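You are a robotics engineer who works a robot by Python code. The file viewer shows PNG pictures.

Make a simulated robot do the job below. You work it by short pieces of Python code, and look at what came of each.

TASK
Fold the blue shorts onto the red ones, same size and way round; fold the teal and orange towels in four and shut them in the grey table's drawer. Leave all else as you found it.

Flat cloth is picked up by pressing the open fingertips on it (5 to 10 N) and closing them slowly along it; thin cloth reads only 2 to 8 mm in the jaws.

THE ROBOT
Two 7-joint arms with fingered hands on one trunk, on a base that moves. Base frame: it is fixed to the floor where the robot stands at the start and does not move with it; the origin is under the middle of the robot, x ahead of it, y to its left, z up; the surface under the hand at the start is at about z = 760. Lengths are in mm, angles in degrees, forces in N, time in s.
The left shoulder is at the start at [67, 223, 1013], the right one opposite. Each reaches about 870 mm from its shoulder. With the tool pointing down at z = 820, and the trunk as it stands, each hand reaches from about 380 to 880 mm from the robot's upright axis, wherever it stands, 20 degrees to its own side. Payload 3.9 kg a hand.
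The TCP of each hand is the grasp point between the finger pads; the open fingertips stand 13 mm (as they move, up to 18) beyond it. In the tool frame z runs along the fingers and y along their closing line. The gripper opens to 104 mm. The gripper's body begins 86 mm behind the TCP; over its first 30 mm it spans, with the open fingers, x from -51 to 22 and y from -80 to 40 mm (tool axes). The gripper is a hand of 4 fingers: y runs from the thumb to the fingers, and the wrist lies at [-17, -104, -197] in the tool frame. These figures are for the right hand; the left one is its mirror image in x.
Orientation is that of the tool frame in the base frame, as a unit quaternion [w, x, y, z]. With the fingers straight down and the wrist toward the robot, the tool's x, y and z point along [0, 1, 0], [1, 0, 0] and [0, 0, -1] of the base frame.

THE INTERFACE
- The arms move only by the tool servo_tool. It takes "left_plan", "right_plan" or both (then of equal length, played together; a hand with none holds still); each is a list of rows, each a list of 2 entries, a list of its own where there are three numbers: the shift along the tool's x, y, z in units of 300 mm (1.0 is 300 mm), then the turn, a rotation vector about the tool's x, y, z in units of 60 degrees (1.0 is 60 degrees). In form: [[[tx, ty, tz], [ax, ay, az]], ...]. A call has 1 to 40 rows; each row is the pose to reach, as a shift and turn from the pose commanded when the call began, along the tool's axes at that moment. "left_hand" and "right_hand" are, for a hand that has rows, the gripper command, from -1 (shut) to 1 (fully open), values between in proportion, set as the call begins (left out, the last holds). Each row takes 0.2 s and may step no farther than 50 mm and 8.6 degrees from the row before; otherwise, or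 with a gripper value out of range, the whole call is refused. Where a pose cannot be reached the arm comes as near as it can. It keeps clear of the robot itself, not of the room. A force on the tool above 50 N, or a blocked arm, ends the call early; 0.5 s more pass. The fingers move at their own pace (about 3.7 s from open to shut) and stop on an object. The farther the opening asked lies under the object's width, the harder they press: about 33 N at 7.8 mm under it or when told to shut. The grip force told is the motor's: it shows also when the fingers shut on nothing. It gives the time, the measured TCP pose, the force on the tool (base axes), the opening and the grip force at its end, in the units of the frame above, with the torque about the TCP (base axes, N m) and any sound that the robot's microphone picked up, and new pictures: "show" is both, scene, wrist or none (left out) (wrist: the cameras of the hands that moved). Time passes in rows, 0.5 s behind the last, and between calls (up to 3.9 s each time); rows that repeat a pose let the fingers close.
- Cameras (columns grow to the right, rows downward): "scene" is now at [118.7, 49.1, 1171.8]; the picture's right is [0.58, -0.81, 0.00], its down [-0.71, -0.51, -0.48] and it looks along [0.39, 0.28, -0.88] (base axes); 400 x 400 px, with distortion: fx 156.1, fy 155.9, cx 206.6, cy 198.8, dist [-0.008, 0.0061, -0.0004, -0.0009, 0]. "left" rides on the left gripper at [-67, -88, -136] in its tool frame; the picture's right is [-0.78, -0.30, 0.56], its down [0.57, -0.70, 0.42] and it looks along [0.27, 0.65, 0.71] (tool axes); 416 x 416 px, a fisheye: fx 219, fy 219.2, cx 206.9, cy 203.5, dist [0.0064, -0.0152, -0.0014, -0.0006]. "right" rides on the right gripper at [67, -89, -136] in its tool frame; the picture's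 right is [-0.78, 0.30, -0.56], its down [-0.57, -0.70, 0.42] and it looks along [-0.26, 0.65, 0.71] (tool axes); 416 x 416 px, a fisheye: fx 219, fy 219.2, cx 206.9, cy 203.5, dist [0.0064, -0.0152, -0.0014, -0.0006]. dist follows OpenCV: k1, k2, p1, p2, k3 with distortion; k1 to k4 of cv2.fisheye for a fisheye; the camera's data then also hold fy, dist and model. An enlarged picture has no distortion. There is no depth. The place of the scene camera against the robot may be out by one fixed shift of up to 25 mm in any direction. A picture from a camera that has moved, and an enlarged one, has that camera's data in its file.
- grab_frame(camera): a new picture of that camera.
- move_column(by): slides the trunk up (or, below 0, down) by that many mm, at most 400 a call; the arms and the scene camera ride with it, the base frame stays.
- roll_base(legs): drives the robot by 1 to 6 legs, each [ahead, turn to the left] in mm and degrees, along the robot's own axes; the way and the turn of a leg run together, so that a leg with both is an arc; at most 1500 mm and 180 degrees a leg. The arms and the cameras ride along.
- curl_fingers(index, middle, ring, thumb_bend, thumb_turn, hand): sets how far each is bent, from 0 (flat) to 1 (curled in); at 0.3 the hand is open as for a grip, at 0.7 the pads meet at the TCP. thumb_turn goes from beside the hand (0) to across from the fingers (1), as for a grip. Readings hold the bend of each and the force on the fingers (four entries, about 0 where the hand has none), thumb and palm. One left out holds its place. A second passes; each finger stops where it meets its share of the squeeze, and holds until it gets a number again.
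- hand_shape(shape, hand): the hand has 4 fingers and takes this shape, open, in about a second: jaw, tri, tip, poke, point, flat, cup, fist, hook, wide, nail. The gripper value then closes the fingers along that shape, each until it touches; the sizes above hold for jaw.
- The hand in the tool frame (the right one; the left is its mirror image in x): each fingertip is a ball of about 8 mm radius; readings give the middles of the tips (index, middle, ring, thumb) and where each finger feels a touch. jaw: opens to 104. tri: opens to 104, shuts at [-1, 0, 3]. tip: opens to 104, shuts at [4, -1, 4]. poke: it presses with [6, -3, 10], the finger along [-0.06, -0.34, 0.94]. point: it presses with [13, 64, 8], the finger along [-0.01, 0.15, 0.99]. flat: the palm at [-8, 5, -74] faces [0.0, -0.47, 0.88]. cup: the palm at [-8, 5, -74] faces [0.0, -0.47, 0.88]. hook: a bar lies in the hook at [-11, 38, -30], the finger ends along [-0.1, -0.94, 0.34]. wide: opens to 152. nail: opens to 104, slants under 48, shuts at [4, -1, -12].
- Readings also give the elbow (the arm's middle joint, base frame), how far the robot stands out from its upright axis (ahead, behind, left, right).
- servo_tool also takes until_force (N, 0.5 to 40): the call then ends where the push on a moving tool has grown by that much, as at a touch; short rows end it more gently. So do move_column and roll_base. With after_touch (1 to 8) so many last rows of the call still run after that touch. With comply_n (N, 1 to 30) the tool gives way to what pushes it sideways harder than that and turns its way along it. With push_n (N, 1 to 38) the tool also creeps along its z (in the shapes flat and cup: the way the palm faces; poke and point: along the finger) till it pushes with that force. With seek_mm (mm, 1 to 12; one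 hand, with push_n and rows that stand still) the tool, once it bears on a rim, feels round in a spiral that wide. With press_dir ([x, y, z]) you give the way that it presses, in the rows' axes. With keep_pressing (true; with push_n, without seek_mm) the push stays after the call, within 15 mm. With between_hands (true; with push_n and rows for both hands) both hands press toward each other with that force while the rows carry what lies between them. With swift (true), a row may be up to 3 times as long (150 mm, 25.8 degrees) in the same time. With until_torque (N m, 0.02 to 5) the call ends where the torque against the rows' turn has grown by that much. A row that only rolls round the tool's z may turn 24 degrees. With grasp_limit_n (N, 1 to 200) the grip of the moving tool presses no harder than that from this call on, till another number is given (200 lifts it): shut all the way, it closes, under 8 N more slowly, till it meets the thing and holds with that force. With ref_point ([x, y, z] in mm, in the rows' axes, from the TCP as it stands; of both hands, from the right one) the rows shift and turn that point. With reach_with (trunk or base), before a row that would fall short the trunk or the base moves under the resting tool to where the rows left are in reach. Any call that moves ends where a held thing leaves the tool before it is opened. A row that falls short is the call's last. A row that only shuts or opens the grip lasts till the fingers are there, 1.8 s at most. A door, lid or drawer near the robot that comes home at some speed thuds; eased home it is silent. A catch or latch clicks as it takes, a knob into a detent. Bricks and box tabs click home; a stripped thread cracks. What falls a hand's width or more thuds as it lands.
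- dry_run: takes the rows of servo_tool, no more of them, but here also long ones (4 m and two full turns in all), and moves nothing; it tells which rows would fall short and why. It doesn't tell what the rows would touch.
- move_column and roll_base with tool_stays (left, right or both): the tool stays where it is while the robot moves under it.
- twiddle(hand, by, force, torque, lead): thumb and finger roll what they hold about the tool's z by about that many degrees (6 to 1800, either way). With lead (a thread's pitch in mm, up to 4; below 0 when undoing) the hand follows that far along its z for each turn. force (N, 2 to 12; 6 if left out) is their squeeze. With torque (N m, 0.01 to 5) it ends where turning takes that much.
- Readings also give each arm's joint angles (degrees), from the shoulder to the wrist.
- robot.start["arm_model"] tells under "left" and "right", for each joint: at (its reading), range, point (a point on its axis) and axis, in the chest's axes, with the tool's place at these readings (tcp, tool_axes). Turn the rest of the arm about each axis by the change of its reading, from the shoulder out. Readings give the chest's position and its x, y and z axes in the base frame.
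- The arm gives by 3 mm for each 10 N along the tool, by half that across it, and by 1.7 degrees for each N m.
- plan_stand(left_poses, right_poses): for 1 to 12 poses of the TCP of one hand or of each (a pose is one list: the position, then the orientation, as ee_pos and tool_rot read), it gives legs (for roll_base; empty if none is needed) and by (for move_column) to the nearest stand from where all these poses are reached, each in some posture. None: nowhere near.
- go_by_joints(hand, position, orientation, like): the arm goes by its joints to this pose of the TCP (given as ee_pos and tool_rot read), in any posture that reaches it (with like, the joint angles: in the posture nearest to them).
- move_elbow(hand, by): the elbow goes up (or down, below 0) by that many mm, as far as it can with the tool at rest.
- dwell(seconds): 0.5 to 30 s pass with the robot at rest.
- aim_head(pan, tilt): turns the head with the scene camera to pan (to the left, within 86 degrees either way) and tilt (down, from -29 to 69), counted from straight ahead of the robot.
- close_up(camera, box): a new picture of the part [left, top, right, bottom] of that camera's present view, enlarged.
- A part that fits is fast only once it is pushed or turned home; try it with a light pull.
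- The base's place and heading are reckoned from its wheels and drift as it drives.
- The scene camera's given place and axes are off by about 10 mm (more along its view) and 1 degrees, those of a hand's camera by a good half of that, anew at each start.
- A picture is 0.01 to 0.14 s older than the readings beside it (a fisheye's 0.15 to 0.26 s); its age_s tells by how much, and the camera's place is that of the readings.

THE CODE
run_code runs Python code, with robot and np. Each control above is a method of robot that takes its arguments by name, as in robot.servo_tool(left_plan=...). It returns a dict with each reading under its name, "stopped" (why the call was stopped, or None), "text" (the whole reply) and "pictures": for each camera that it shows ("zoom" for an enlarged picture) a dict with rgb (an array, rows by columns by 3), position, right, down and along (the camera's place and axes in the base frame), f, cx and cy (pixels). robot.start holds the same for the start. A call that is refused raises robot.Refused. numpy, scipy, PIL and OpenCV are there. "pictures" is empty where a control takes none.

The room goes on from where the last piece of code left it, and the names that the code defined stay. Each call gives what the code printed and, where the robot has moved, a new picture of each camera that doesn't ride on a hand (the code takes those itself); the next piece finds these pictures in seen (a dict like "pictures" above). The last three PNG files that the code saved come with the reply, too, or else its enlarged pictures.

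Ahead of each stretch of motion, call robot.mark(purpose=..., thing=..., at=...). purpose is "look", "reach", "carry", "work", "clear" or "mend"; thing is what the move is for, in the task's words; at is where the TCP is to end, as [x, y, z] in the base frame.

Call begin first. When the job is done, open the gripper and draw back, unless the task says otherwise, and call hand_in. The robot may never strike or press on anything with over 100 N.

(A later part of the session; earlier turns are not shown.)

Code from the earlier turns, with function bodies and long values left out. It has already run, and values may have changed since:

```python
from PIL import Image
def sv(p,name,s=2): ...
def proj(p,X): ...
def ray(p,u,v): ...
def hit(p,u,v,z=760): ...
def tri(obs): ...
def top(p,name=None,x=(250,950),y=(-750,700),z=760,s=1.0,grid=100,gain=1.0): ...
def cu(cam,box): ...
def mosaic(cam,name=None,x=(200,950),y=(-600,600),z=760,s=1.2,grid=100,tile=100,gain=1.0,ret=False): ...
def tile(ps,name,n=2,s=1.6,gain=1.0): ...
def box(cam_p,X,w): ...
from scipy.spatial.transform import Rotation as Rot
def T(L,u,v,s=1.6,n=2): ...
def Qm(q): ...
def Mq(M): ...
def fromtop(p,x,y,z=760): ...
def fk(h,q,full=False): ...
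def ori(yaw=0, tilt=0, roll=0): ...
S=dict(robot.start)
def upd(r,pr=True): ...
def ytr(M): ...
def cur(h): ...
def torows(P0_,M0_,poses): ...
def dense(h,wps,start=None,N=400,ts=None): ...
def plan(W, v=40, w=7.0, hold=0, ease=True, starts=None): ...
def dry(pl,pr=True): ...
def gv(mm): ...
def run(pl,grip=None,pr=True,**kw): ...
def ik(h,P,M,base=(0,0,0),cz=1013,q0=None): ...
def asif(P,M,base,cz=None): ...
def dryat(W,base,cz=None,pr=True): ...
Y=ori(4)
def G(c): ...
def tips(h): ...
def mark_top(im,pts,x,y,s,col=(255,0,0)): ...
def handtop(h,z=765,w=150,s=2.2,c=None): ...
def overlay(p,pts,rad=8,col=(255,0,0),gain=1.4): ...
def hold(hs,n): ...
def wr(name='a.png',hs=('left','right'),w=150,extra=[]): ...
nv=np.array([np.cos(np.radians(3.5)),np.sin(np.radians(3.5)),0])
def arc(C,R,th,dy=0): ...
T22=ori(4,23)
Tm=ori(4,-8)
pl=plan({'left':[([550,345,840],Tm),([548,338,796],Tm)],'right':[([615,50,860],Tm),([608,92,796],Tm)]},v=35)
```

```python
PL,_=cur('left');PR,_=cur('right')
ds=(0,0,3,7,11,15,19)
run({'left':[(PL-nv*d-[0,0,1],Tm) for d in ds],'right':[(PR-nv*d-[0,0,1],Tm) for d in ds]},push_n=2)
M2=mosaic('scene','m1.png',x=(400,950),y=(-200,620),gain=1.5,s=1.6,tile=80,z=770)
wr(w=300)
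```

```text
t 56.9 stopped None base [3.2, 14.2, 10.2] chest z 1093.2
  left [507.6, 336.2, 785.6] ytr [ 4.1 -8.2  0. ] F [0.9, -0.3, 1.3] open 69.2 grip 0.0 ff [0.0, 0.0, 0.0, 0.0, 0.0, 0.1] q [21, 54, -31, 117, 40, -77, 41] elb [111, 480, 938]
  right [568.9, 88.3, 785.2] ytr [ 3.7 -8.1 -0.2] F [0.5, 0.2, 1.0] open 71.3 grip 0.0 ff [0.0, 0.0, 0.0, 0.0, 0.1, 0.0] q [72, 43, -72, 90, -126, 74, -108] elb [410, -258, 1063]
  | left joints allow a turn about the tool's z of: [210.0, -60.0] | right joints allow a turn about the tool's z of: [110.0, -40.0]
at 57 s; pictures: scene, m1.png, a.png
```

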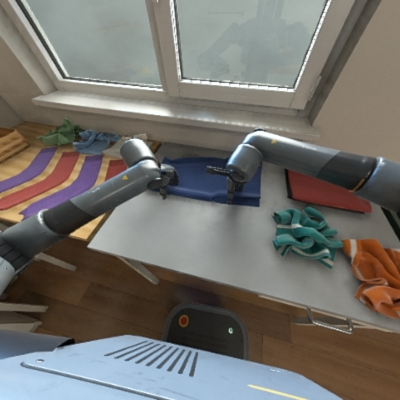

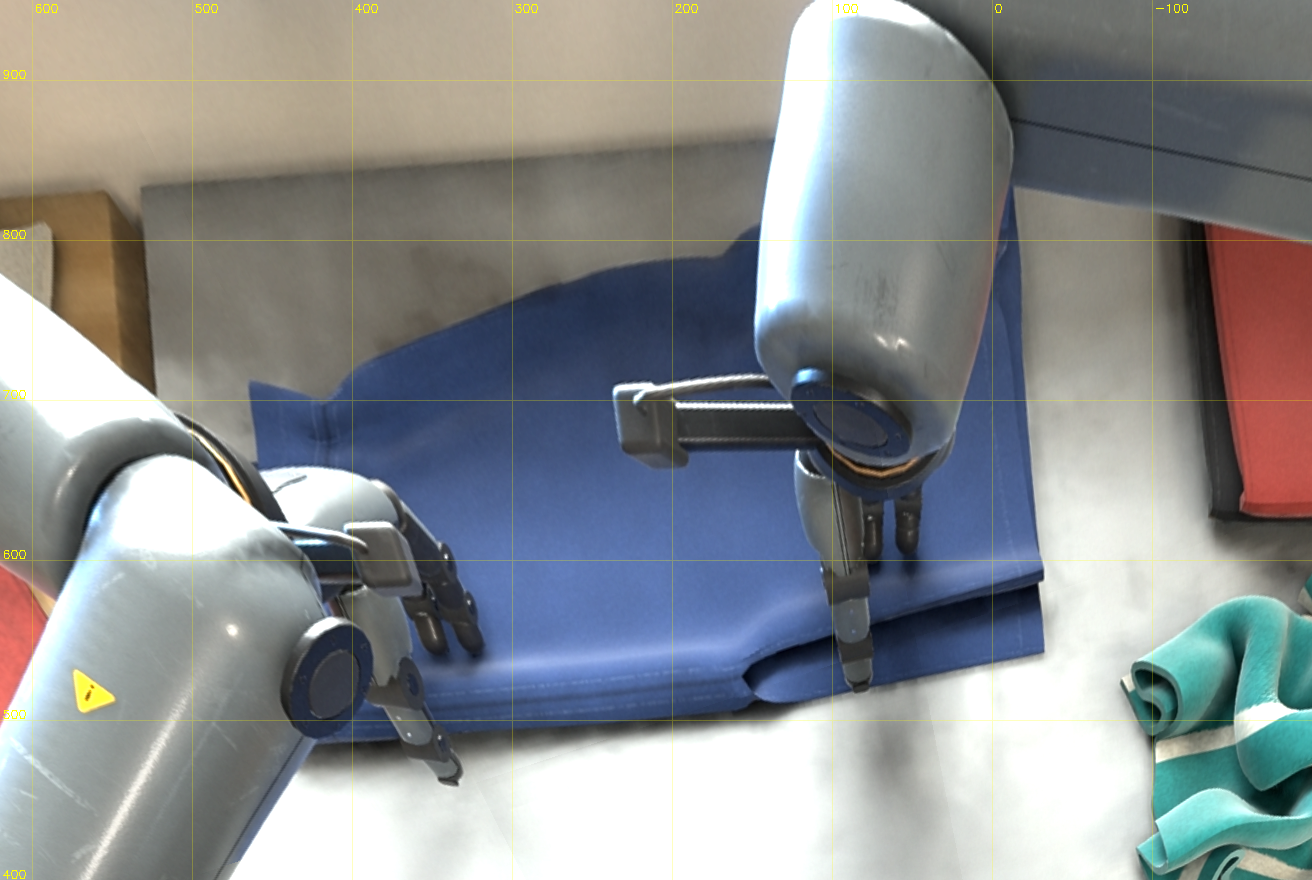

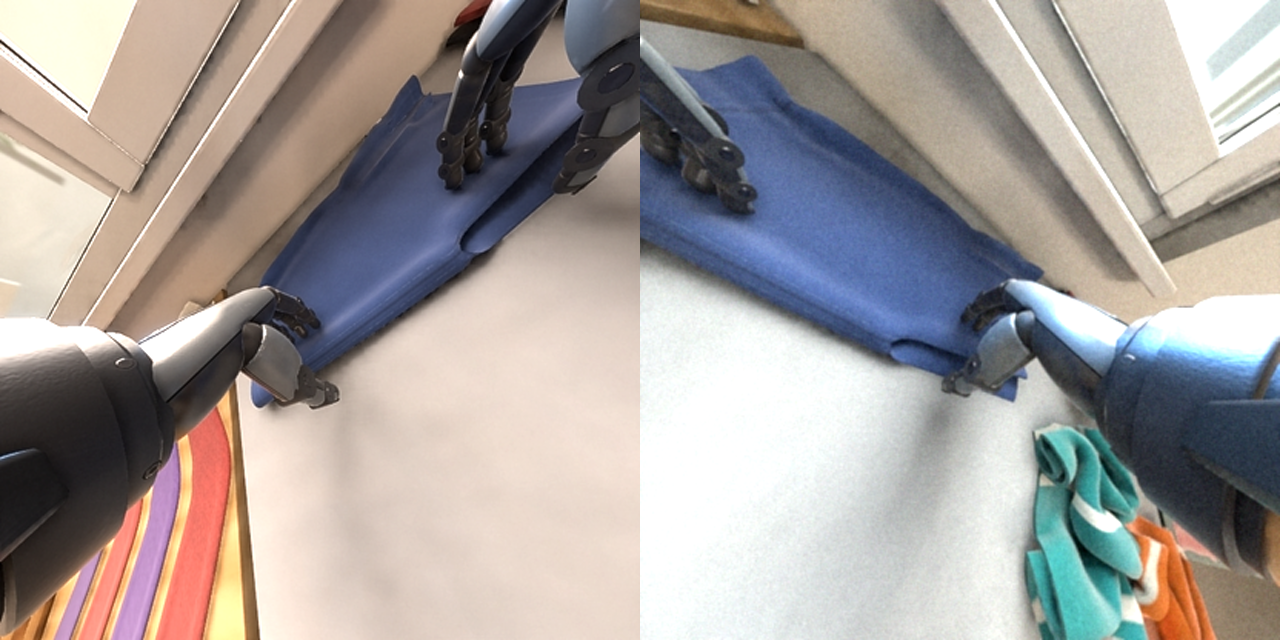

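```python
PL,_=cur('left');PR,_=cur('right')
ds=(3,7,10,12)
run({'left':[(PL-nv*d-[0,0,0.5],Tm) for d in ds],'right':[(PR-nv*d-[0,0,0.5],Tm) for d in ds]},push_n=2)
M2=mosaic('scene','m1.png',x=(400,950),y=(-200,620),gain=1.5,s=1.6,tile=80,z=770)
pL=G('left'); pR=G('right')
tile([cu('left',box(pL,[720,50,775],150)),cu('right',box(pR,[680,350,775],150))],'a.png',gain=1.6)
```

```text
t 58.4 stopped None base [3.3, 14.2, 10.2] chest z 1093.2
  left [495.9, 335.3, 785.8] ytr [ 4.1 -8.2  0. ] F [0.9, 0.3, 0.9] open 68.5 grip 0.1 ff [0.1, 0.0, 0.0, 0.0, 0.0, 0.1] q [19, 55, -30, 120, 39, -77, 42] elb [101, 483, 938]
  right [556.4, 88.0, 785.1] ytr [ 4.4 -8.2  0.2] F [1.1, 0.0, 1.3] open 72.0 grip 0.0 ff [0.1, 0.0, 0.0, 0.0, 0.0, 0.0] q [71, 44, -72, 93, -126, 74, -106] elb [408, -264, 1063]
  | left joints allow a turn about the tool's z of: [210.0, -60.0] | right joints allow a turn about the tool's z of: [120.0, -40.0]
at 58 s; pictures: scene, m1.png, a.png
```

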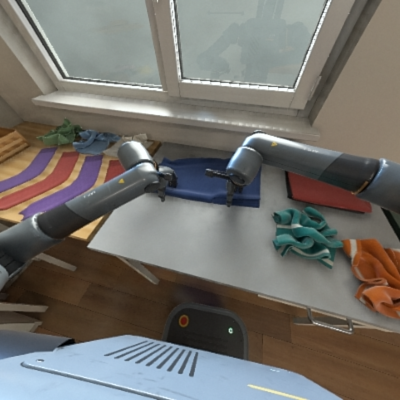

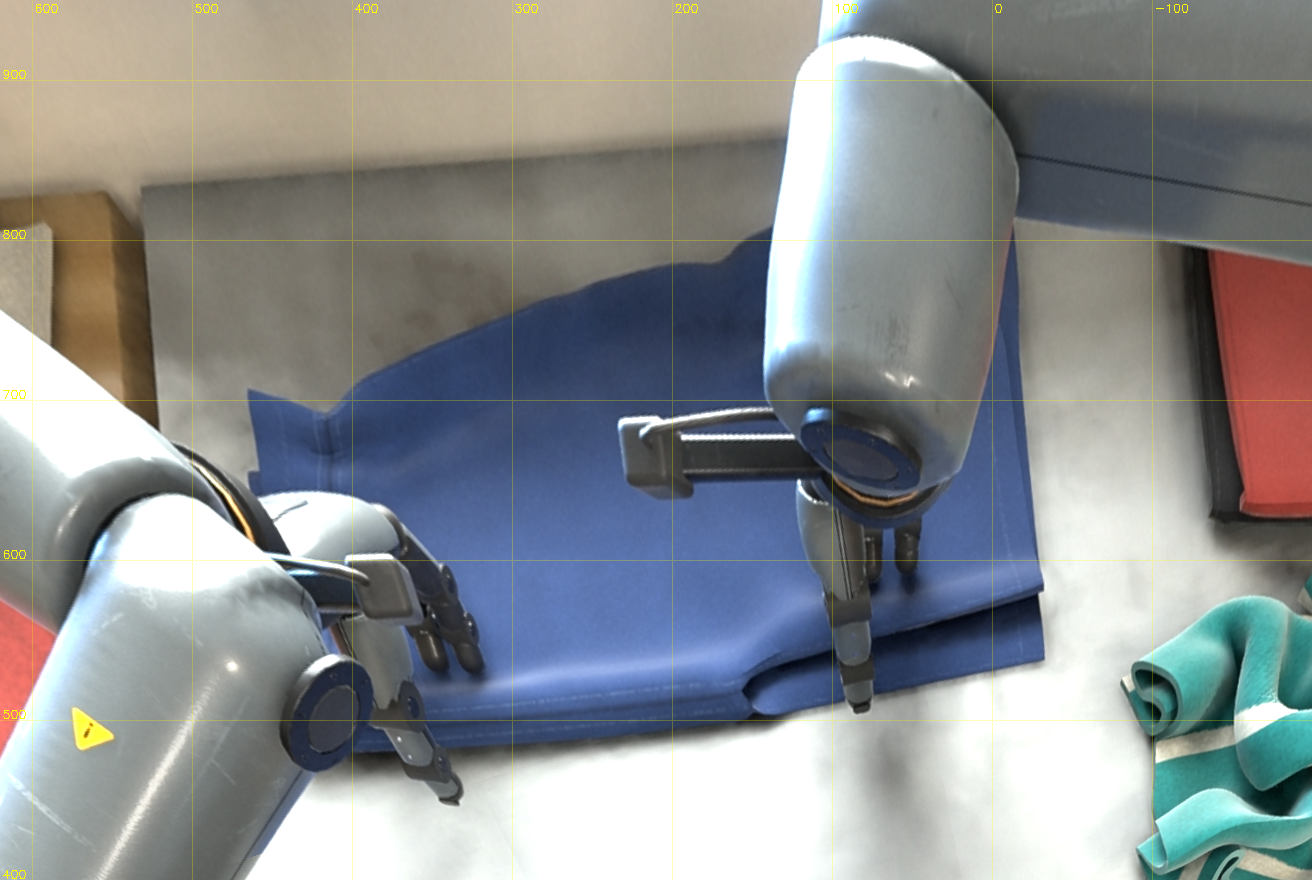

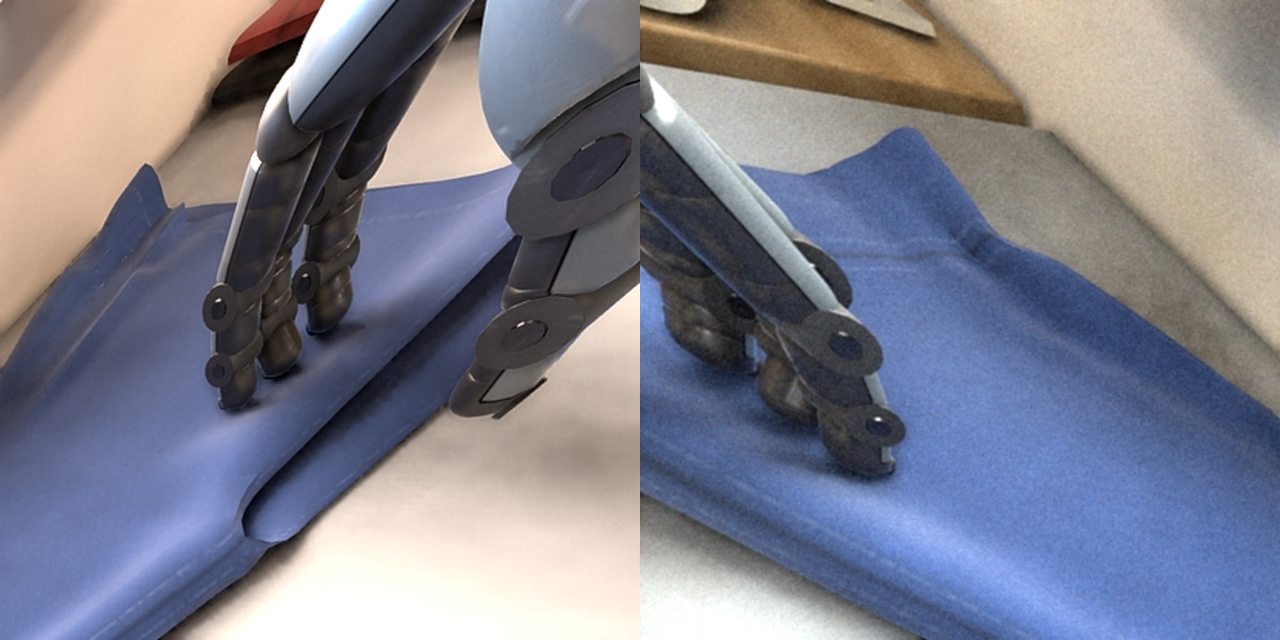

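```python
robot.mark(purpose='clear',thing='blue shorts',at=[560,20,880])
PL,_=cur('left');PR,_=cur('right')
run(plan({'left':[(PL+[2,0,20],Tm),([490,300,880],ori(10))],'right':[(PR+[2,0,20],Tm),([600,-40,880],ori(10))]},v=35),grip={'left':gv(80),'right':gv(80)})
M2=mosaic('scene','m1.png',x=(400,950),y=(-200,620),gain=1.5,s=1.6,tile=80,z=770)
Y9=ori(94)
W2={'left':[([545,201,850],Y9),([545,201,780],Y9),([545,201,1060],Y9)],'right':[([735,214,850],Y9),([735,214,780],Y9),([735,214,1060],Y9)]}
for base in [(3,14,25),(3,14,35),(3,14,45),(40,20,35),(40,20,45),(30,-100,40)]:
    for cz in (1013,1093): dryat(W2,base,cz)
T3=ori(4,30)
W3={'left':[([700,-175,1070],Y),([855,-165,1060],T3),([760,-180,900],T3),([650,-188,800],ori(4,20))],'right':[([713,-365,1070],Y),([868,-355,1060],T3),([773,-370,900],T3),([663,-378,800],ori(4,20))]}
for base in [(3,14,-15),(3,14,-25),(50,0,-15),(50,0,-22),(30,-100,-12)]:
    for cz in (1093,): dryat(W3,base,cz)
```

```text
114, 485, 947]
  right [600.2, -40.7, 880.0] ytr [9.8 0.1 0.1] F [-0.3, 0.1, 0.1] open 81.3 grip 0.1 ff [0.0, 0.0, 0.0, 0.1, 0.0, 0.0] q [70, 72, -66, 107, -118, 65, -122] elb [348, -380, 1123]
  | left joints allow a turn about the tool's z of: [230.0, -100.0] | right joints allow a turn about the tool's z of: [320.0, -30.0]
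(3, 14, 25) 1013 left hand would fall short: row 1, 2, 3 (row 1: the arm would meet the other arm; short by 37.0 mm and 10.0 degrees; another posture of the arm reaches the last pose; with reach_with the robot looks for a place from which the rows are in reach) / right hand would fall short: row 1, 2, 3 (row 1: joint 7 at its end (1 is at the shoulder); short by 107.0 mm and 42.0 degrees; the last pose is in reach with the trunk moved by 150.0 mm; with reach_with the robot looks for a place from which the rows are in reach)
(3, 14, 25) 1093 left hand would fall short: row 1, 2, 3 (row 1: the arm would meet the other arm; short by 46.0 mm and 13.0 degrees; another posture of the arm reaches the last pose; with reach_with the robot looks for a place from which the rows are in reach) / right hand would fall short: row 1, 2, 3 (row 1: joint 7 at its end (1 is at the shoulder); short by 104.0 mm and 42.0 degrees; the last pose is in reach with the trunk moved by 50.0 mm; with reach_with the robot looks for a place from which the rows are in reach)
(3, 14, 35) 1013 left hand would fall short: row 1, 2, 3 (row 1: the arm would meet the other arm; short by 71.0 mm and 11.0 degrees; the last pose is in reach with the trunk moved by 350.0 mm; with reach_with the robot looks for a place from which the rows are in reach) / right hand would fall short: row 1, 2, 3 (row 1: joint 7 at its end (1 is at the shoulder); short by 103.0 mm and 36.0 degrees; another posture of the arm reaches the last pose; with reach_with the robot looks for a place from which the rows are in reach)
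(3, 14, 35) 1093 left hand would fall short: row 1, 2, 3 (row 1: the arm would meet the other arm; short by 69.0 mm and 11.0 degrees; the last pose is in reach with the trunk moved by 300.0 mm; with reach_with the robot looks for a place from which the rows are in reach) / right hand would fall short: row 1, 2, 3 (row 1: joint 7 at its end (1 is at the shoulder); short by 100.0 mm and 35.0 degrees; another posture of the arm reaches the last pose; with reach_with the robot looks for a place from which the rows are in reach)
(3, 14, 45) 1013 left hand would fall short: row 1, 2, 3 (row 1: the arm would meet the other arm; short by 102.0 mm and 12.0 degrees; no clear posture reaches the last pose from here; with reach_with the robot looks for a place from which the rows are in reach) / right hand would fall short: row 1, 2, 3 (row 1: joint 7 at its end (1 is at the shoulder); short by 139.0 mm and 29.0 degrees; another posture of the arm reaches the last pose; with reach_with the robot looks for a place from which the rows are in reach)
(3, 14, 45) 1093 left hand would fall short: row 1, 2, 3 (row 1: the arm would meet the robot's body; short by 34.0 mm and 4.0 degrees; no clear posture reaches the last pose from here; with reach_with the robot looks for a place from which the rows are in reach) / right hand would fall short: row 1, 2, 3 (row 1: joint 7 at its end (1 is at the shoulder); short by 135.0 mm and 28.0 degrees; another posture of the arm reaches the last pose; with reach_with the robot looks for a place from which the rows are in reach)
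(40, 20, 35) 1013 left hand would fall short: row 1, 2, 3 (row 1: the arm would meet the other arm; short by 50.0 mm and 9.0 degrees; the last pose is in reach with the trunk moved by 350.0 mm; with reach_with the robot looks for a place from which the rows are in reach) / right hand would fall short: row 1, 2, 3 (row 1: joint 7 at its end (1 is at the shoulder); short by 79.0 mm and 33.0 degrees; another posture of the arm reaches the last pose; with reach_with the robot looks for a place from which the rows are in reach)
(40, 20, 35) 1093 left hand would fall short: row 3 (row 3: the arm would meet the other arm; short by 209.0 mm and 0.0 degrees; the last pose is in reach with the trunk moved by 300.0 mm; with reach_with the robot looks for a place from which the rows are in reach) / right hand would fall short: row 1, 2, 3 (row 1: joint 7 at its end (1 is at the shoulder); short by 75.0 mm and 33.0 degrees; another posture of the arm reaches the last pose; with reach_with the robot looks for a place from which the rows are in reach)
(40, 20, 45) 1013 left hand would fall short: row 1, 2, 3 (row 1: the arm would meet the other arm; short by 76.0 mm and 9.0 degrees; no clear posture reaches the last pose from here; with reach_with the robot looks for a place from which the rows are in reach) / right hand would fall short: row 1, 2, 3 (row 1: joint 7 at its end (1 is at the shoulder); short by 117.0 mm and 28.0 degrees; another posture of the arm reaches the last pose; with reach_with the robot looks for a place from which the rows are in reach)
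(40, 20, 45) 1093 left hand would fall short: row 1, 2, 3 (row 1: the arm would meet the robot's body; short by 10.0 mm and 1.0 degrees; no clear posture reaches the last pose from here; with reach_with the robot looks for a place from which the rows are in reach) / right hand would fall short: row 1, 2, 3 (row 1: joint 7 at its end (1 is at the shoulder); short by 113.0 mm and 28.0 degrees; another posture of the arm reaches the last pose; with reach_with the robot looks for a place from which the rows are in reach)
(30, -100, 40) 1013 left hand would fall short: row 1, 2, 3 (row 1: the arm would meet the other arm; short by 40.0 mm and 7.0 degrees; another posture of the arm reaches the last pose; with reach_with the robot looks for a place from which the rows are in reach) / right hand would fall short: row 1, 2, 3 (row 1: joint 7 at its end (1 is at the shoulder); short by 98.0 mm and 30.0 degrees; the last pose is in reach with the trunk moved by 50.0 mm; with reach_with the robot looks for a place from which the rows are in reach)
(30, -100, 40) 1093 left hand would fall short: row 1, 2, 3 (row 1: the arm would meet the other arm; short by 41.0 mm and 7.0 degrees; another posture of the arm reaches the last pose; with reach_with the robot looks for a place from which the rows are in reach) / right hand would fall short: row 1, 2, 3 (row 1: joint 7 at its end (1 is at the shoulder); short by 95.0 mm and 30.0 degrees; another posture of the arm reaches the last pose; with reach_with the robot looks for a place from which the rows are in reach)
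(3, 14, -15) 1093 right hand would fall short: row 1, 2, 3, 4 (row 1: joint 7 at its end (1 is at the shoulder); short by 68.0 mm and 5.0 degrees; another posture of the arm reaches the last pose; with reach_with the robot looks for a place from which the rows are in reach)
(3, 14, -25) 1093 right hand would fall short: row 1, 2, 3, 4 (row 1: joint 7 at its end (1 is at the shoulder); short by 91.0 mm and 8.0 degrees; another posture of the arm reaches the last pose; with reach_with the robot looks for a place from which the rows are in reach)
(50, 0, -15) 1093 right hand would fall short: row 1, 2, 3 (row 1: joint 7 at its end (1 is at the shoulder); short by 34.0 mm and 3.0 degrees; another posture of the arm reaches the last pose; with reach_with the robot looks for a place from which the rows are in reach)
(50, 0, -22) 1093 right hand would fall short: row 1, 2, 3 (row 1: joint 7 at its end (1 is at the shoulder); short by 47.0 mm and 4.0 degrees; another posture of the arm reaches the last pose; with reach_with the robot looks for a place from which the rows are in reach)
(30, -100, -12) 1093 right hand would fall short: row 2 (row 2: joint 7 at its end (1 is at the shoulder); short by 42.0 mm and 8.0 degrees; another posture of the arm reaches the last pose; with reach_with the robot looks for a place from which the rows are in reach)
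at 60 s; pictures: scene, m1.png
```

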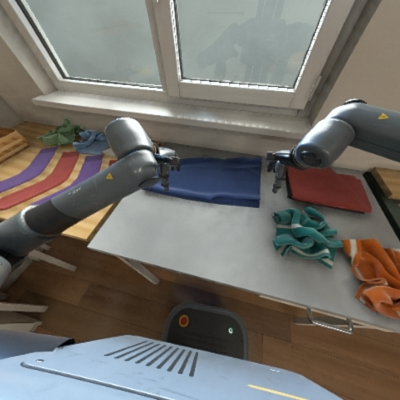

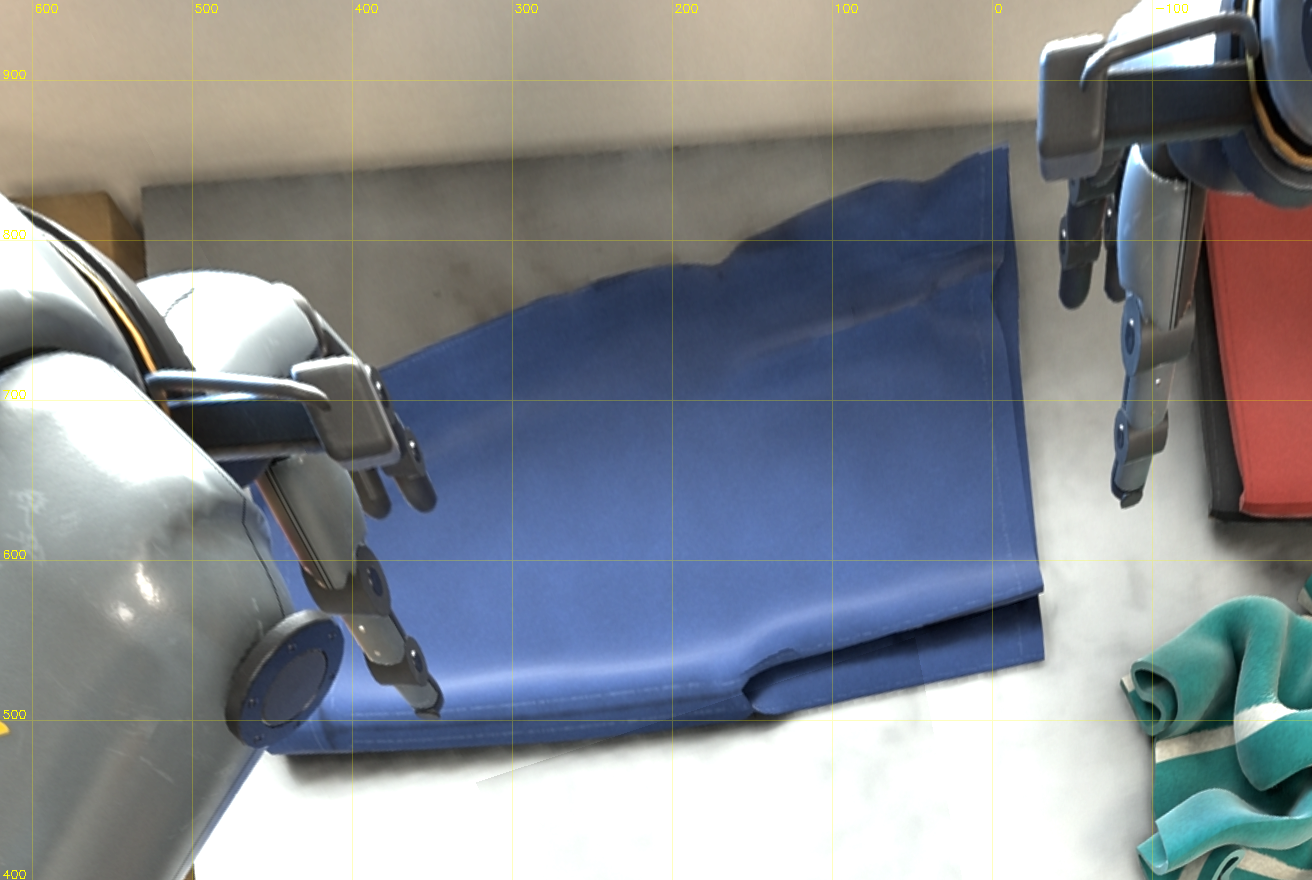

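```python
def world_pts(h,q,base,cz):
    P,M,pts,axs=fk(h,q,True); Rb=Rot.from_euler('z',base[2],degrees=True).as_matrix(); o=np.array([base[0],base[1],cz])
    return pts@Rb.T+o,Rb@P+o,Rb@M
def segd(a,b,c,d):
    t=np.linspace(0,1,25)[:,None]; A_=a+(b-a)*t; B_=c+(d-c)*t
    return np.min(np.linalg.norm(A_[:,None]-B_[None],axis=2))
def armgap(ql,qr,base,cz):
    pl_,Pl,_=world_pts('left',ql,base,cz); pr_,Pr,_=world_pts('right',qr,base,cz)
    L=[(pl_[3],pl_[5]),(pl_[5],Pl)]; R_=[(pr_[3],pr_[5]),(pr_[5],Pr)]
    return min(segd(*a,*b) for a in L for b in R_)
qL0=S['left_joint angles']; qR0=np.array(S['right_joint angles']); print(qL0,qR0)
qRf=np.array([50,50,-45,90,50,-65,40.])
for base in [(3,14,25),(3,14,35),(30,20,25),(30,20,35),(40,-50,30),(40,-100,30),(40,-100,40)]:
    for cz in (1093,):
        o=[]
        for z in (780,1060):
            ql,el=ik('left',[530,201,z],Y9,base,cz,[40,50,-40,90,50,-70,40]); qr,er=ik('right',[720,214,z],Y9,base,cz,qRf)
            o.append((np.round(ql).astype(int).tolist(),round(el),np.round(qr).astype(int).tolist(),round(er),round(armgap(ql,qr,base,cz))))
        print(base,cz,o)
print(robot.plan_stand(left_poses=[list(map(float,p))+Mq(m) for p,m in W2['left']],right_poses=[list(map(float,p))+Mq(m) for p,m in W2['right']])['text'])
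print(robot.plan_stand(left_poses=[list(map(float,p))+Mq(m) for p,m in W3['left']],right_poses=[list(map(float,p))+Mq(m) for p,m in W3['right']])['text'])
for base in [(3,14,-15),(30,20,-15),(30,20,-22),(40,-50,-15),(40,-100,-10)]:
    print(base,[[round(ik(h,p,m,base,1093,qRf)[1]) for p,m in W3[h]] for h in W3], np.round(ik('right',*W3['right'][1],base,1093,qRf)[0]))
```

```text
[22.3, 55.6, -26.5, 132.4, 34.8, -87.5, 53.8] [  70.3   72.5  -66.1  107.1 -117.9   64.6 -122.5]
(3, 14, 25) 1093 [([74, 9, -79, 76, 54, -113, 147], 0, [66, 22, -35, 37, 81, -70, -57], 0, 101), ([120, 22, -88, 78, 100, -113, 142], 0, [90, 28, -30, 35, 83, -91, -45], 0, 112)]
(3, 14, 35) 1093 [([68, -13, -68, 55, 31, -113, 130], 0, [50, 41, -32, 62, 82, -69, -46], 0, 126), ([121, 6, -84, 63, 95, -113, 133], 0, [74, 47, -26, 61, 86, -93, -34], 0, 144)]
(30, 20, 25) 1093 [([76, 14, -83, 85, 60, -113, 154], 0, [58, 29, -38, 57, 80, -69, -46], 0, 126), ([121, 26, -88, 86, 104, -113, 146], 0, [81, 34, -30, 56, 85, -91, -34], 0, 144)]
(30, 20, 35) 1093 [([75, -3, -79, 70, 50, -113, 143], 0, [45, 45, -33, 74, 82, -68, -40], 0, 143), ([122, 12, -84, 73, 99, -113, 139], 0, [69, 51, -24, 72, 88, -93, -28], 0, 162)]
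(40, -50, 30) 1093 [([71, 16, -79, 86, 51, -113, 144], 0, [59, 28, -39, 55, 78, -66, -42], 0, 141), ([117, 30, -85, 89, 96, -113, 140], 0, [82, 33, -31, 54, 82, -89, -31], 0, 155)]
(40, -100, 30) 1093 [([66, 21, -74, 87, 44, -113, 137], 0, [70, 16, -39, 31, 79, -63, -50], 0, 128), ([113, 36, -85, 90, 91, -113, 136], 0, [95, 22, -34, 28, 82, -85, -40], 0, 131)]
(40, -100, 40) 1093 [([60, -1, -64, 69, 23, -113, 121], 0, [54, 37, -37, 60, 78, -64, -37], 0, 156), ([113, 20, -80, 77, 86, -113, 129], 0, [77, 42, -30, 59, 82, -88, -26], 0, 168)]
legs: [[225.0, 0.0]]
by: 0.0
legs: [[0.0, -56.3], [270.4, 0.0], [0.0, 56.3]]
by: 0.0
(3, 14, -15) [[0, 0, 0, 0], [0, 22, 0, 0]] [ 93.  23. -70.  21.  90. -25.  -3.]
(30, 20, -15) [[0, 0, 0, 0], [0, 2, 0, 0]] [ 92.  24. -60.  21.  87. -31.  -8.]
(30, 20, -22) [[0, 0, 0, 0], [0, 24, 0, 0]] [ 95.  17. -69.  21.  90. -25.  -3.]
(40, -50, -15) [[0, 0, 0, 0], [0, 0, 0, 0]] [ 81.  28. -49.  47.  52. -37.  20.]
(40, -100, -10) [[0, 0, 0, 0], [0, 0, 0, 0]] [ 75.  34. -48.  60.  41. -42.  32.]
at 60 s; pictures: scene
```

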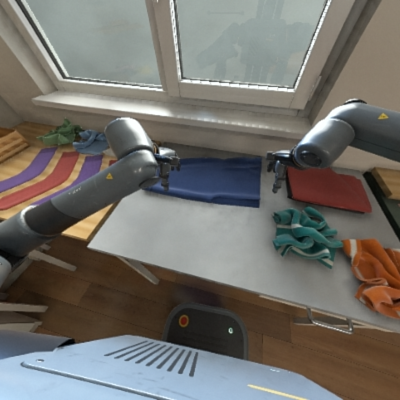

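```python
b=S['robot x, y, heading']; cz=S['chest position'][2]
def simj(h,q0,q1,b,cz):
    for t in np.linspace(0,1,9):
        q=np.array(q0)*(1-t)+np.array(q1)*t; pts,P,M=world_pts(h,q,b,cz); print(round(t,2),P,'wrist',pts[5],'elb',pts[3],'z',M[:,2].round(2))
for tgt,yaw in (([590,-40,930],72),([560,-80,940],72)):
    q,e=ik('right',tgt,ori(yaw),b,cz,[45,60,-35,90,85,-70,-30]); print(q,e); simj('right',qR0,q,b,cz)
```

```text
[ 45.   63.  -30.3 112.4  88.5 -72.2 -12. ] 0.0050828328964656905
0.0 [599.2 -38.6 880.3] wrist [ 498.6  -73.5 1076.5] elb [ 347.3 -377.8 1122.6] z [ 0.  0. -1.]
0.12 [536.1  81.  945.3] wrist [ 487.4  -65.  1106.9] elb [ 348.  -377.6 1111.6] z [-0.3  0.6 -0.8]
0.25 [ 518.3  143.3 1070. ] wrist [ 487.3  -66.8 1138.5] elb [ 347.9 -377.7 1100.4] z [-0.3  0.9 -0.1]
0.38 [ 562.7  134.3 1189.5] wrist [ 497.7  -77.8 1164.7] elb [ 347.1 -378.  1089.1] z [-0.   0.9  0.5]
0.5 [ 647.8   74.2 1241.9] wrist [ 515.8  -94.8 1180.1] elb [ 345.6 -378.5 1077.6] z [0.5 0.5 0.7]
0.62 [ 725.6    3.9 1203.9] wrist [ 537.2 -113.7 1182.2] elb [ 343.2 -379.2 1066. ] z [0.9 0.1 0.4]
0.75 [ 749.1  -41.  1101.9] wrist [ 556.7 -130.2 1171.3] elb [ 340.  -380.1 1054.3] z [ 1.  -0.1 -0.2]
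0.88 [698.6 -50.  993. ] wrist [ 569.9 -140.9 1150.9] elb [ 336.  -381.3 1042.7] z [ 0.6 -0.1 -0.8]
1.0 [590. -40. 930.] wrist [ 573.7 -144.5 1126.5] elb [ 331.2 -382.5 1031.2] z [-0. -0. -1.]
[ 37.2  71.9 -22.8 119.5  94.7 -71.1 -13.4] 0.00712343195566449
0.0 [599.2 -38.6 880.3] wrist [ 498.6  -73.5 1076.5] elb [ 347.3 -377.8 1122.6] z [ 0.  0. -1.]
0.12 [532.8  75.9 947.1] wrist [ 485.   -70.6 1108.5] elb [ 343.7 -382.4 1111.6] z [-0.3  0.6 -0.8]
0.25 [ 514.1  131.9 1074.3] wrist [ 482.7  -78.5 1141.5] elb [ 339.2 -387.2 1101. ] z [-0.3  0.9 -0.1]
0.38 [ 558.   115.5 1194.4] wrist [ 490.7  -95.7 1168.7] elb [ 333.8 -392.2 1090.7] z [-0.   0.9  0.5]
0.5 [ 640.5   48.5 1245.6] wrist [ 505.8 -118.7 1184.7] elb [ 327.7 -397.3 1080.8] z [0.5 0.5 0.7]
0.62 [ 713.   -27.1 1206.6] wrist [ 523.2 -142.9 1187.4] elb [ 320.7 -402.5 1071.4] z [0.9 0.1 0.4]
0.75 [ 730.   -75.7 1105.8] wrist [ 537.9 -163.8 1177.4] elb [ 313.  -407.8 1062.6] z [ 1.  -0.1 -0.2]
0.88 [673.6 -87.5 999.8] wrist [ 545.7 -178.1 1158.6] elb [ 304.5 -413.2 1054.3] z [ 0.6 -0.1 -0.8]
1.0 [560. -80. 940.] wrist [ 543.7 -184.5 1136.5] elb [ 295.4 -418.5 1046.6] z [-0. -0. -1.]
at 60 s; pictures: none, as the robot has not moved
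```

```python
robot.mark(purpose='reach',thing='middle of the half-folded blue shorts',at=[722,213,780])
r=upd(robot.go_by_joints(hand='right',position=[590,-60,930],orientation=Mq(ori(72)),like=[43,66,-28,114,90,-72,-12]))
W2={'left':[([470,300,880],ori(60)),([533,200,850],Y9),([533,200,780],Y9)],'right':[([690,205,890],Y9),([722,213,850],Y9),([722,213,780],Y9)]}
for base in [(36,26,26),(36,26,32),(50,28,26),(50,28,32)]:
    dryat(W2,base,1093)
```

```text
t 65.3 stopped None base [3.2, 14.2, 10.2] chest z 1093.8
  left [489.5, 300.0, 879.9] ytr [ 9.6  0.1 -0.3] F [-0.3, 0.3, -0.2] open 79.1 grip 0.1 ff [0.0, 0.1, 0.0, 0.0, 0.0, 0.0] q [22, 56, -27, 132, 35, -87, 54] elb [114, 485, 947]
  right [589.9, -60.2, 930.0] ytr [71.8 -0.1  0.1] F [-0.1, 0.1, 0.2] open 81.3 grip 0.1 ff [0.1, 0.0, 0.1, 0.0, 0.0, 0.0] q [42, 65, -28, 113, 90, -72, -14] elb [323, -394, 1032]
(36, 26, 26) 1093 every row is in reach
(36, 26, 32) 1093 every row is in reach
(50, 28, 26) 1093 every row is in reach
(50, 28, 32) 1093 every row is in reach
at 65 s; pictures: scene
```

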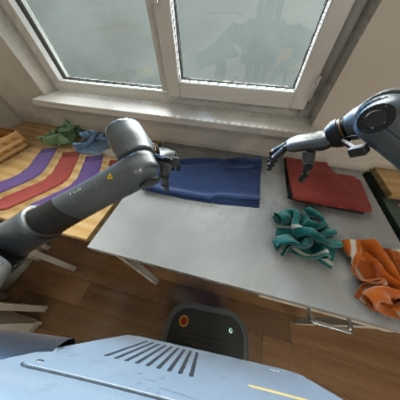

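```python
upd(robot.roll_base(legs=[[42,16]]))
upd(robot.aim_head(pan=-12,tilt=48),False)
pl=plan({'left':[([480,290,875],ori(62)),([533,200,840],Y9)],'right':[([690,185,890],Y9),([722,213,840],Y9)]},v=38,w=7.5)
if 'every row' in dry(pl)['text']:
    run(pl)
    a,L1=handtop('left',z=770,w=200,s=1.6); b_,R1=handtop('right',z=770,w=200,s=1.6); Image.fromarray(np.hstack([a,b_])).save('a.png')
    tile([L1,R1],'b.png',s=1.6)
    M2=mosaic('scene','m1.png',x=(400,950),y=(-200,620),gain=1.5,s=1.6,tile=80,z=770)
```

```text
t 67.1 stopped None base [44.0, 26.0, 26.7] chest z 1093.7
  left [429.0, 439.0, 879.5] ytr [26.5  0.1 -0.4] F [-0.2, 0.1, 0.0] open 79.1 grip 0.0 ff [0.0, 0.0, 0.1, 0.1, 0.1, 0.0] q [22, 56, -27, 132, 34, -88, 54] elb [17, 509, 947]
  right [627.3, 121.8, 930.1] ytr [88.3 -0.1  0.1] F [0.0, 0.2, 0.1] open 81.3 grip 0.0 ff [0.0, 0.1, 0.0, 0.1, 0.1, 0.1] q [42, 65, -28, 113, 90, -73, -14] elb [465, -274, 1032]
every row is in reach
left fingertips at the last pose, as now bent (base frame): [[540.0, 248.0, 836.0], [518.0, 247.0, 836.0], [495.0, 244.0, 840.0], [536.0, 151.0, 838.0]]
right fingertips at the last pose, as now bent (base frame): [[708.0, 260.0, 837.0], [730.0, 261.0, 837.0], [753.0, 263.0, 840.0], [725.0, 164.0, 837.0]]
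t 71.0 stopped None base [44.0, 26.0, 26.8] chest z 1092.7
  left [532.1, 199.1, 840.1] ytr [94.  -0.3  0.2] F [-0.1, 0.2, 0.1] open 79.1 grip 0.0 ff [0.0, 0.0, 0.1, 0.0, 0.0, 0.1] q [86, 16, -83, 91, 72, -114, 157] elb [299, 363, 1083]
  right [721.7, 212.3, 840.1] ytr [93.9 -0.2 -0.1] F [-0.1, 0.0, 0.3] open 81.3 grip 0.0 ff [0.0, 0.0, 0.0, 0.0, 0.1, 0.1] q [58, 41, -41, 72, 86, -70, -37] elb [497, -139, 1009]
  | left joints allow a turn about the tool's z of: [130.0, -20.0] | right joints allow a turn about the tool's z of: [10.0, -30.0]
at 71 s; pictures: scene, a.png, b.png, m1.png
```

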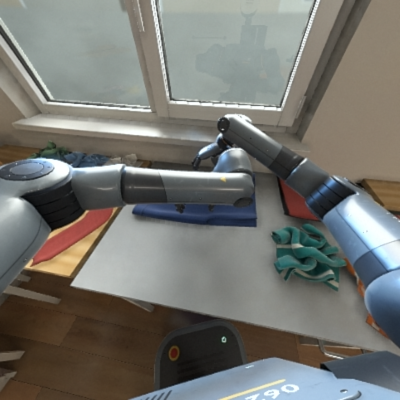

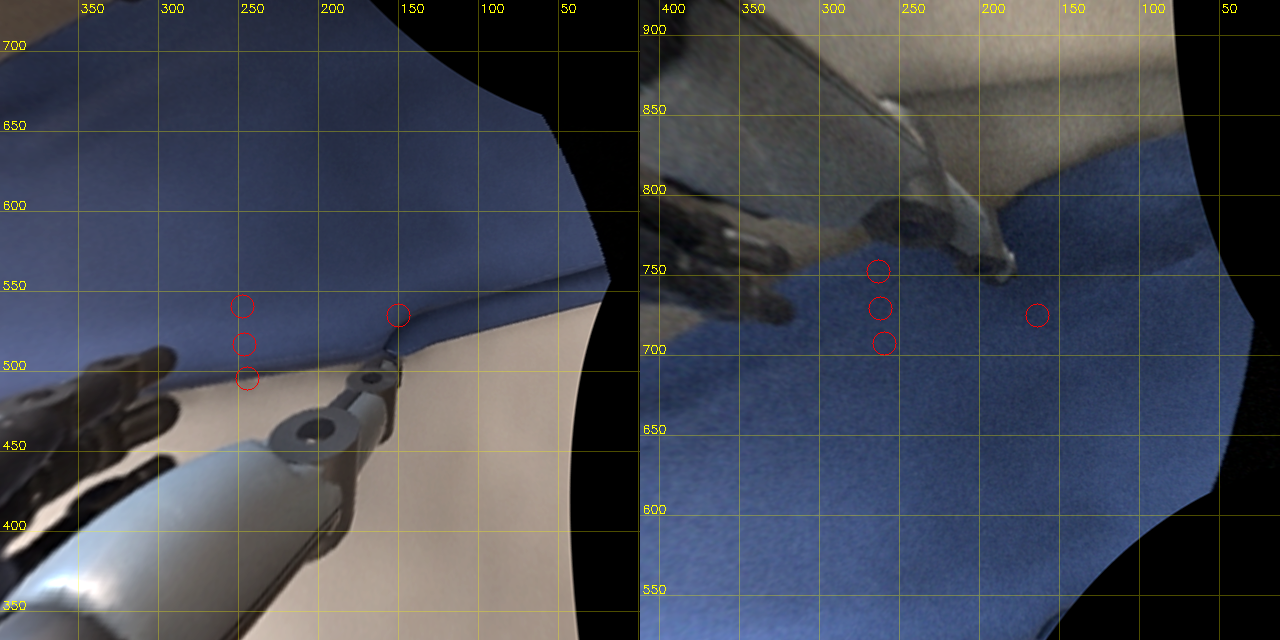

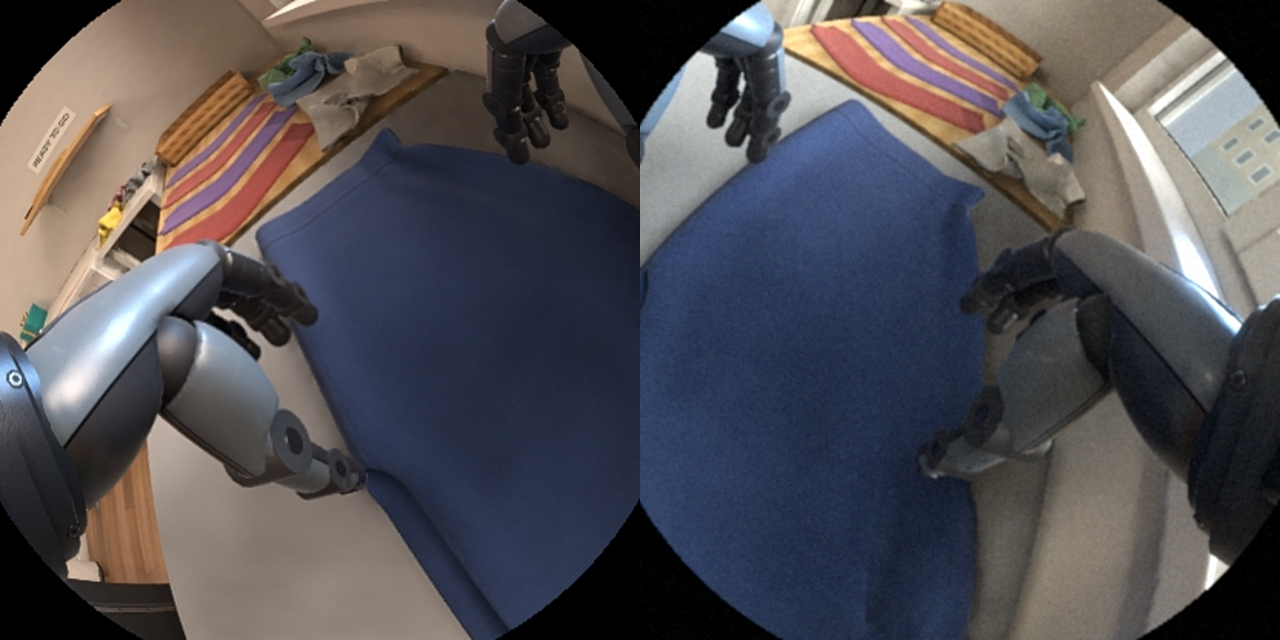

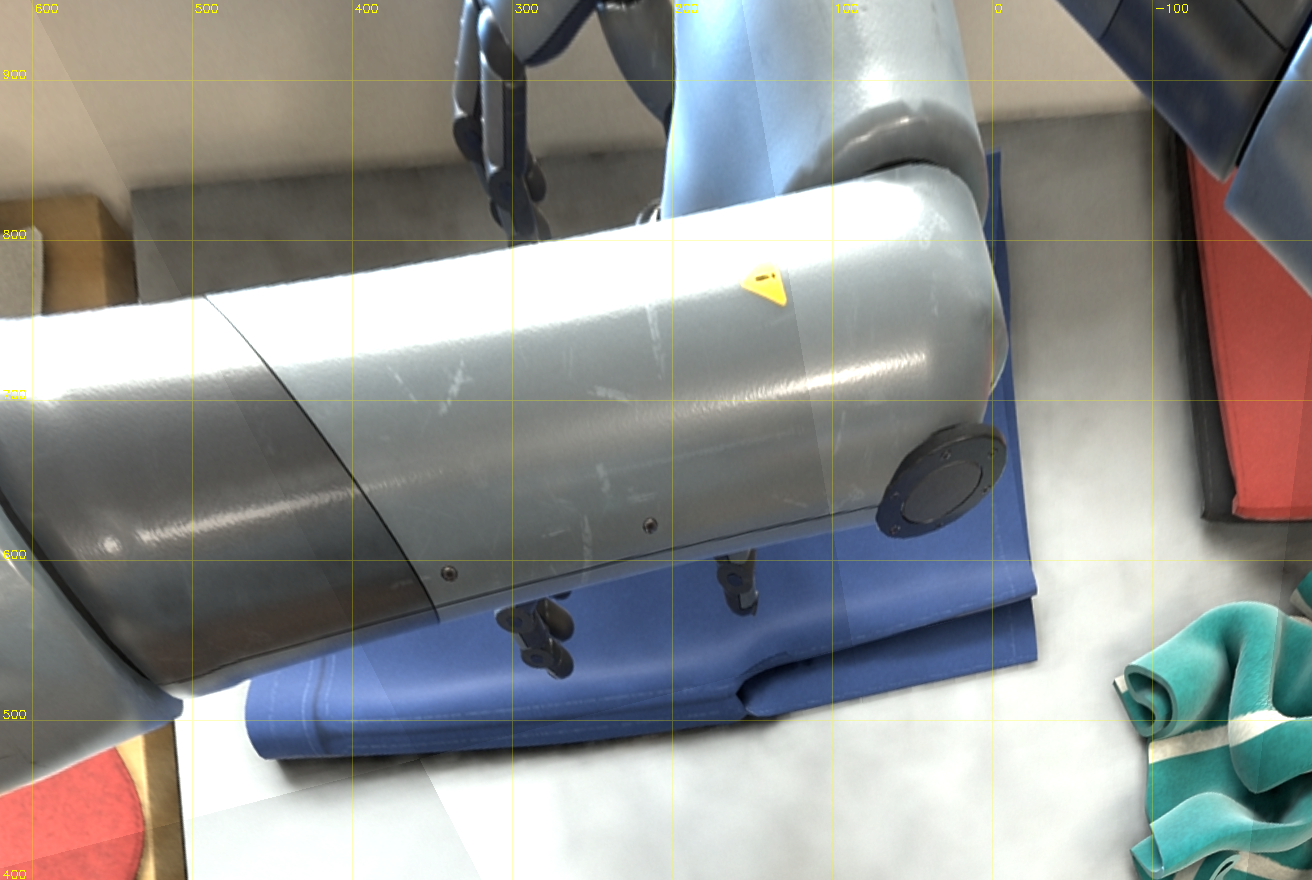

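```python
pl=plan({'left':[([543,205,810],Y9),([543,205,786],Y9)],'right':[([729,218,810],Y9),([729,218,787],Y9)]},v=25)
if 'every row' in dry(pl)['text']:
    run(pl,pr=False)
    run(hold(['left','right'],7),push_n=8)
    r=run(hold(['left','right'],16),grip={'left':-1,'right':-1},push_n=8,grasp_limit_n=18)
    ps=G('scene')
    wr(w=220,extra=[cu('scene',box(ps,cur('left')[0],60)),cu('scene',box(ps,[600,200,760],160))])
    print(S['left_fingertips'],S['right_fingertips'])
```

```text
every row is in reach
left fingertips at the last pose, as now bent (base frame): [[551.0, 254.0, 783.0], [529.0, 253.0, 783.0], [507.0, 250.0, 787.0], [547.0, 157.0, 783.0]]
right fingertips at the last pose, as now bent (base frame): [[715.0, 266.0, 784.0], [737.0, 267.0, 784.0], [760.0, 269.0, 787.0], [733.0, 170.0, 784.0]]
t 74.1 stopped None base [44.0, 26.0, 26.8] chest z 1092.5
  left [543.2, 205.7, 778.4] ytr [94.   0.4 -0.5] F [1.4, -0.4, 8.3] open 78.4 grip 0.1 ff [0.0, 0.0, 0.1, 0.1, 0.1, 0.1] q [88, 12, -94, 84, 73, -104, 158] elb [305, 345, 1081]
  right [729.6, 219.1, 778.6] ytr [93.8  0.6 -0.4] F [0.8, -0.5, 7.4] open 80.9 grip 0.1 ff [0.1, 0.1, 0.1, 0.1, 0.0, 0.1] q [56, 35, -42, 63, 85, -65, -44] elb [489, -119, 990]
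  | left joints allow a turn about the tool's z of: [250.0, -20.0] | right joints allow a turn about the tool's z of: [10.0, -20.0]
t 81.5 stopped None base [44.0, 26.0, 26.8] chest z 1092.5
  left [544.4, 204.9, 780.3] ytr [94.   0.3 -0.6] F [2.0, -0.2, 8.4] open 0.0 grip 18.1 ff [0.0, 0.0, 0.0, 0.0, 0.0, 0.0] q [88, 12, -93, 84, 73, -104, 157] elb [305, 345, 1081]
  right [728.6, 218.5, 780.8] ytr [93.8  0.3 -0.2] F [-1.5, -1.5, 8.2] open 0.0 grip 18.1 ff [0.0, 0.1, 0.0, 0.0, 0.0, 0.0] q [56, 35, -42, 64, 84, -66, -43] elb [490, -119, 990]
  | left joints allow a turn about the tool's z of: [250.0, -20.0] | right joints allow a turn about the tool's z of: [20.0, -20.0]
[[-6.8, 2.2, 4.1], [11.5, 3.8, 4.6], [29.1, 1.2, 0.0], [-0.9, -18.4, 4.0]] [[8.2, -0.3, 3.1], [-11.3, 1.5, 5.4], [-29.2, 0.3, 1.1], [-1.5, -20.6, 3.2]]
at 81 s; pictures: scene, a.png
```

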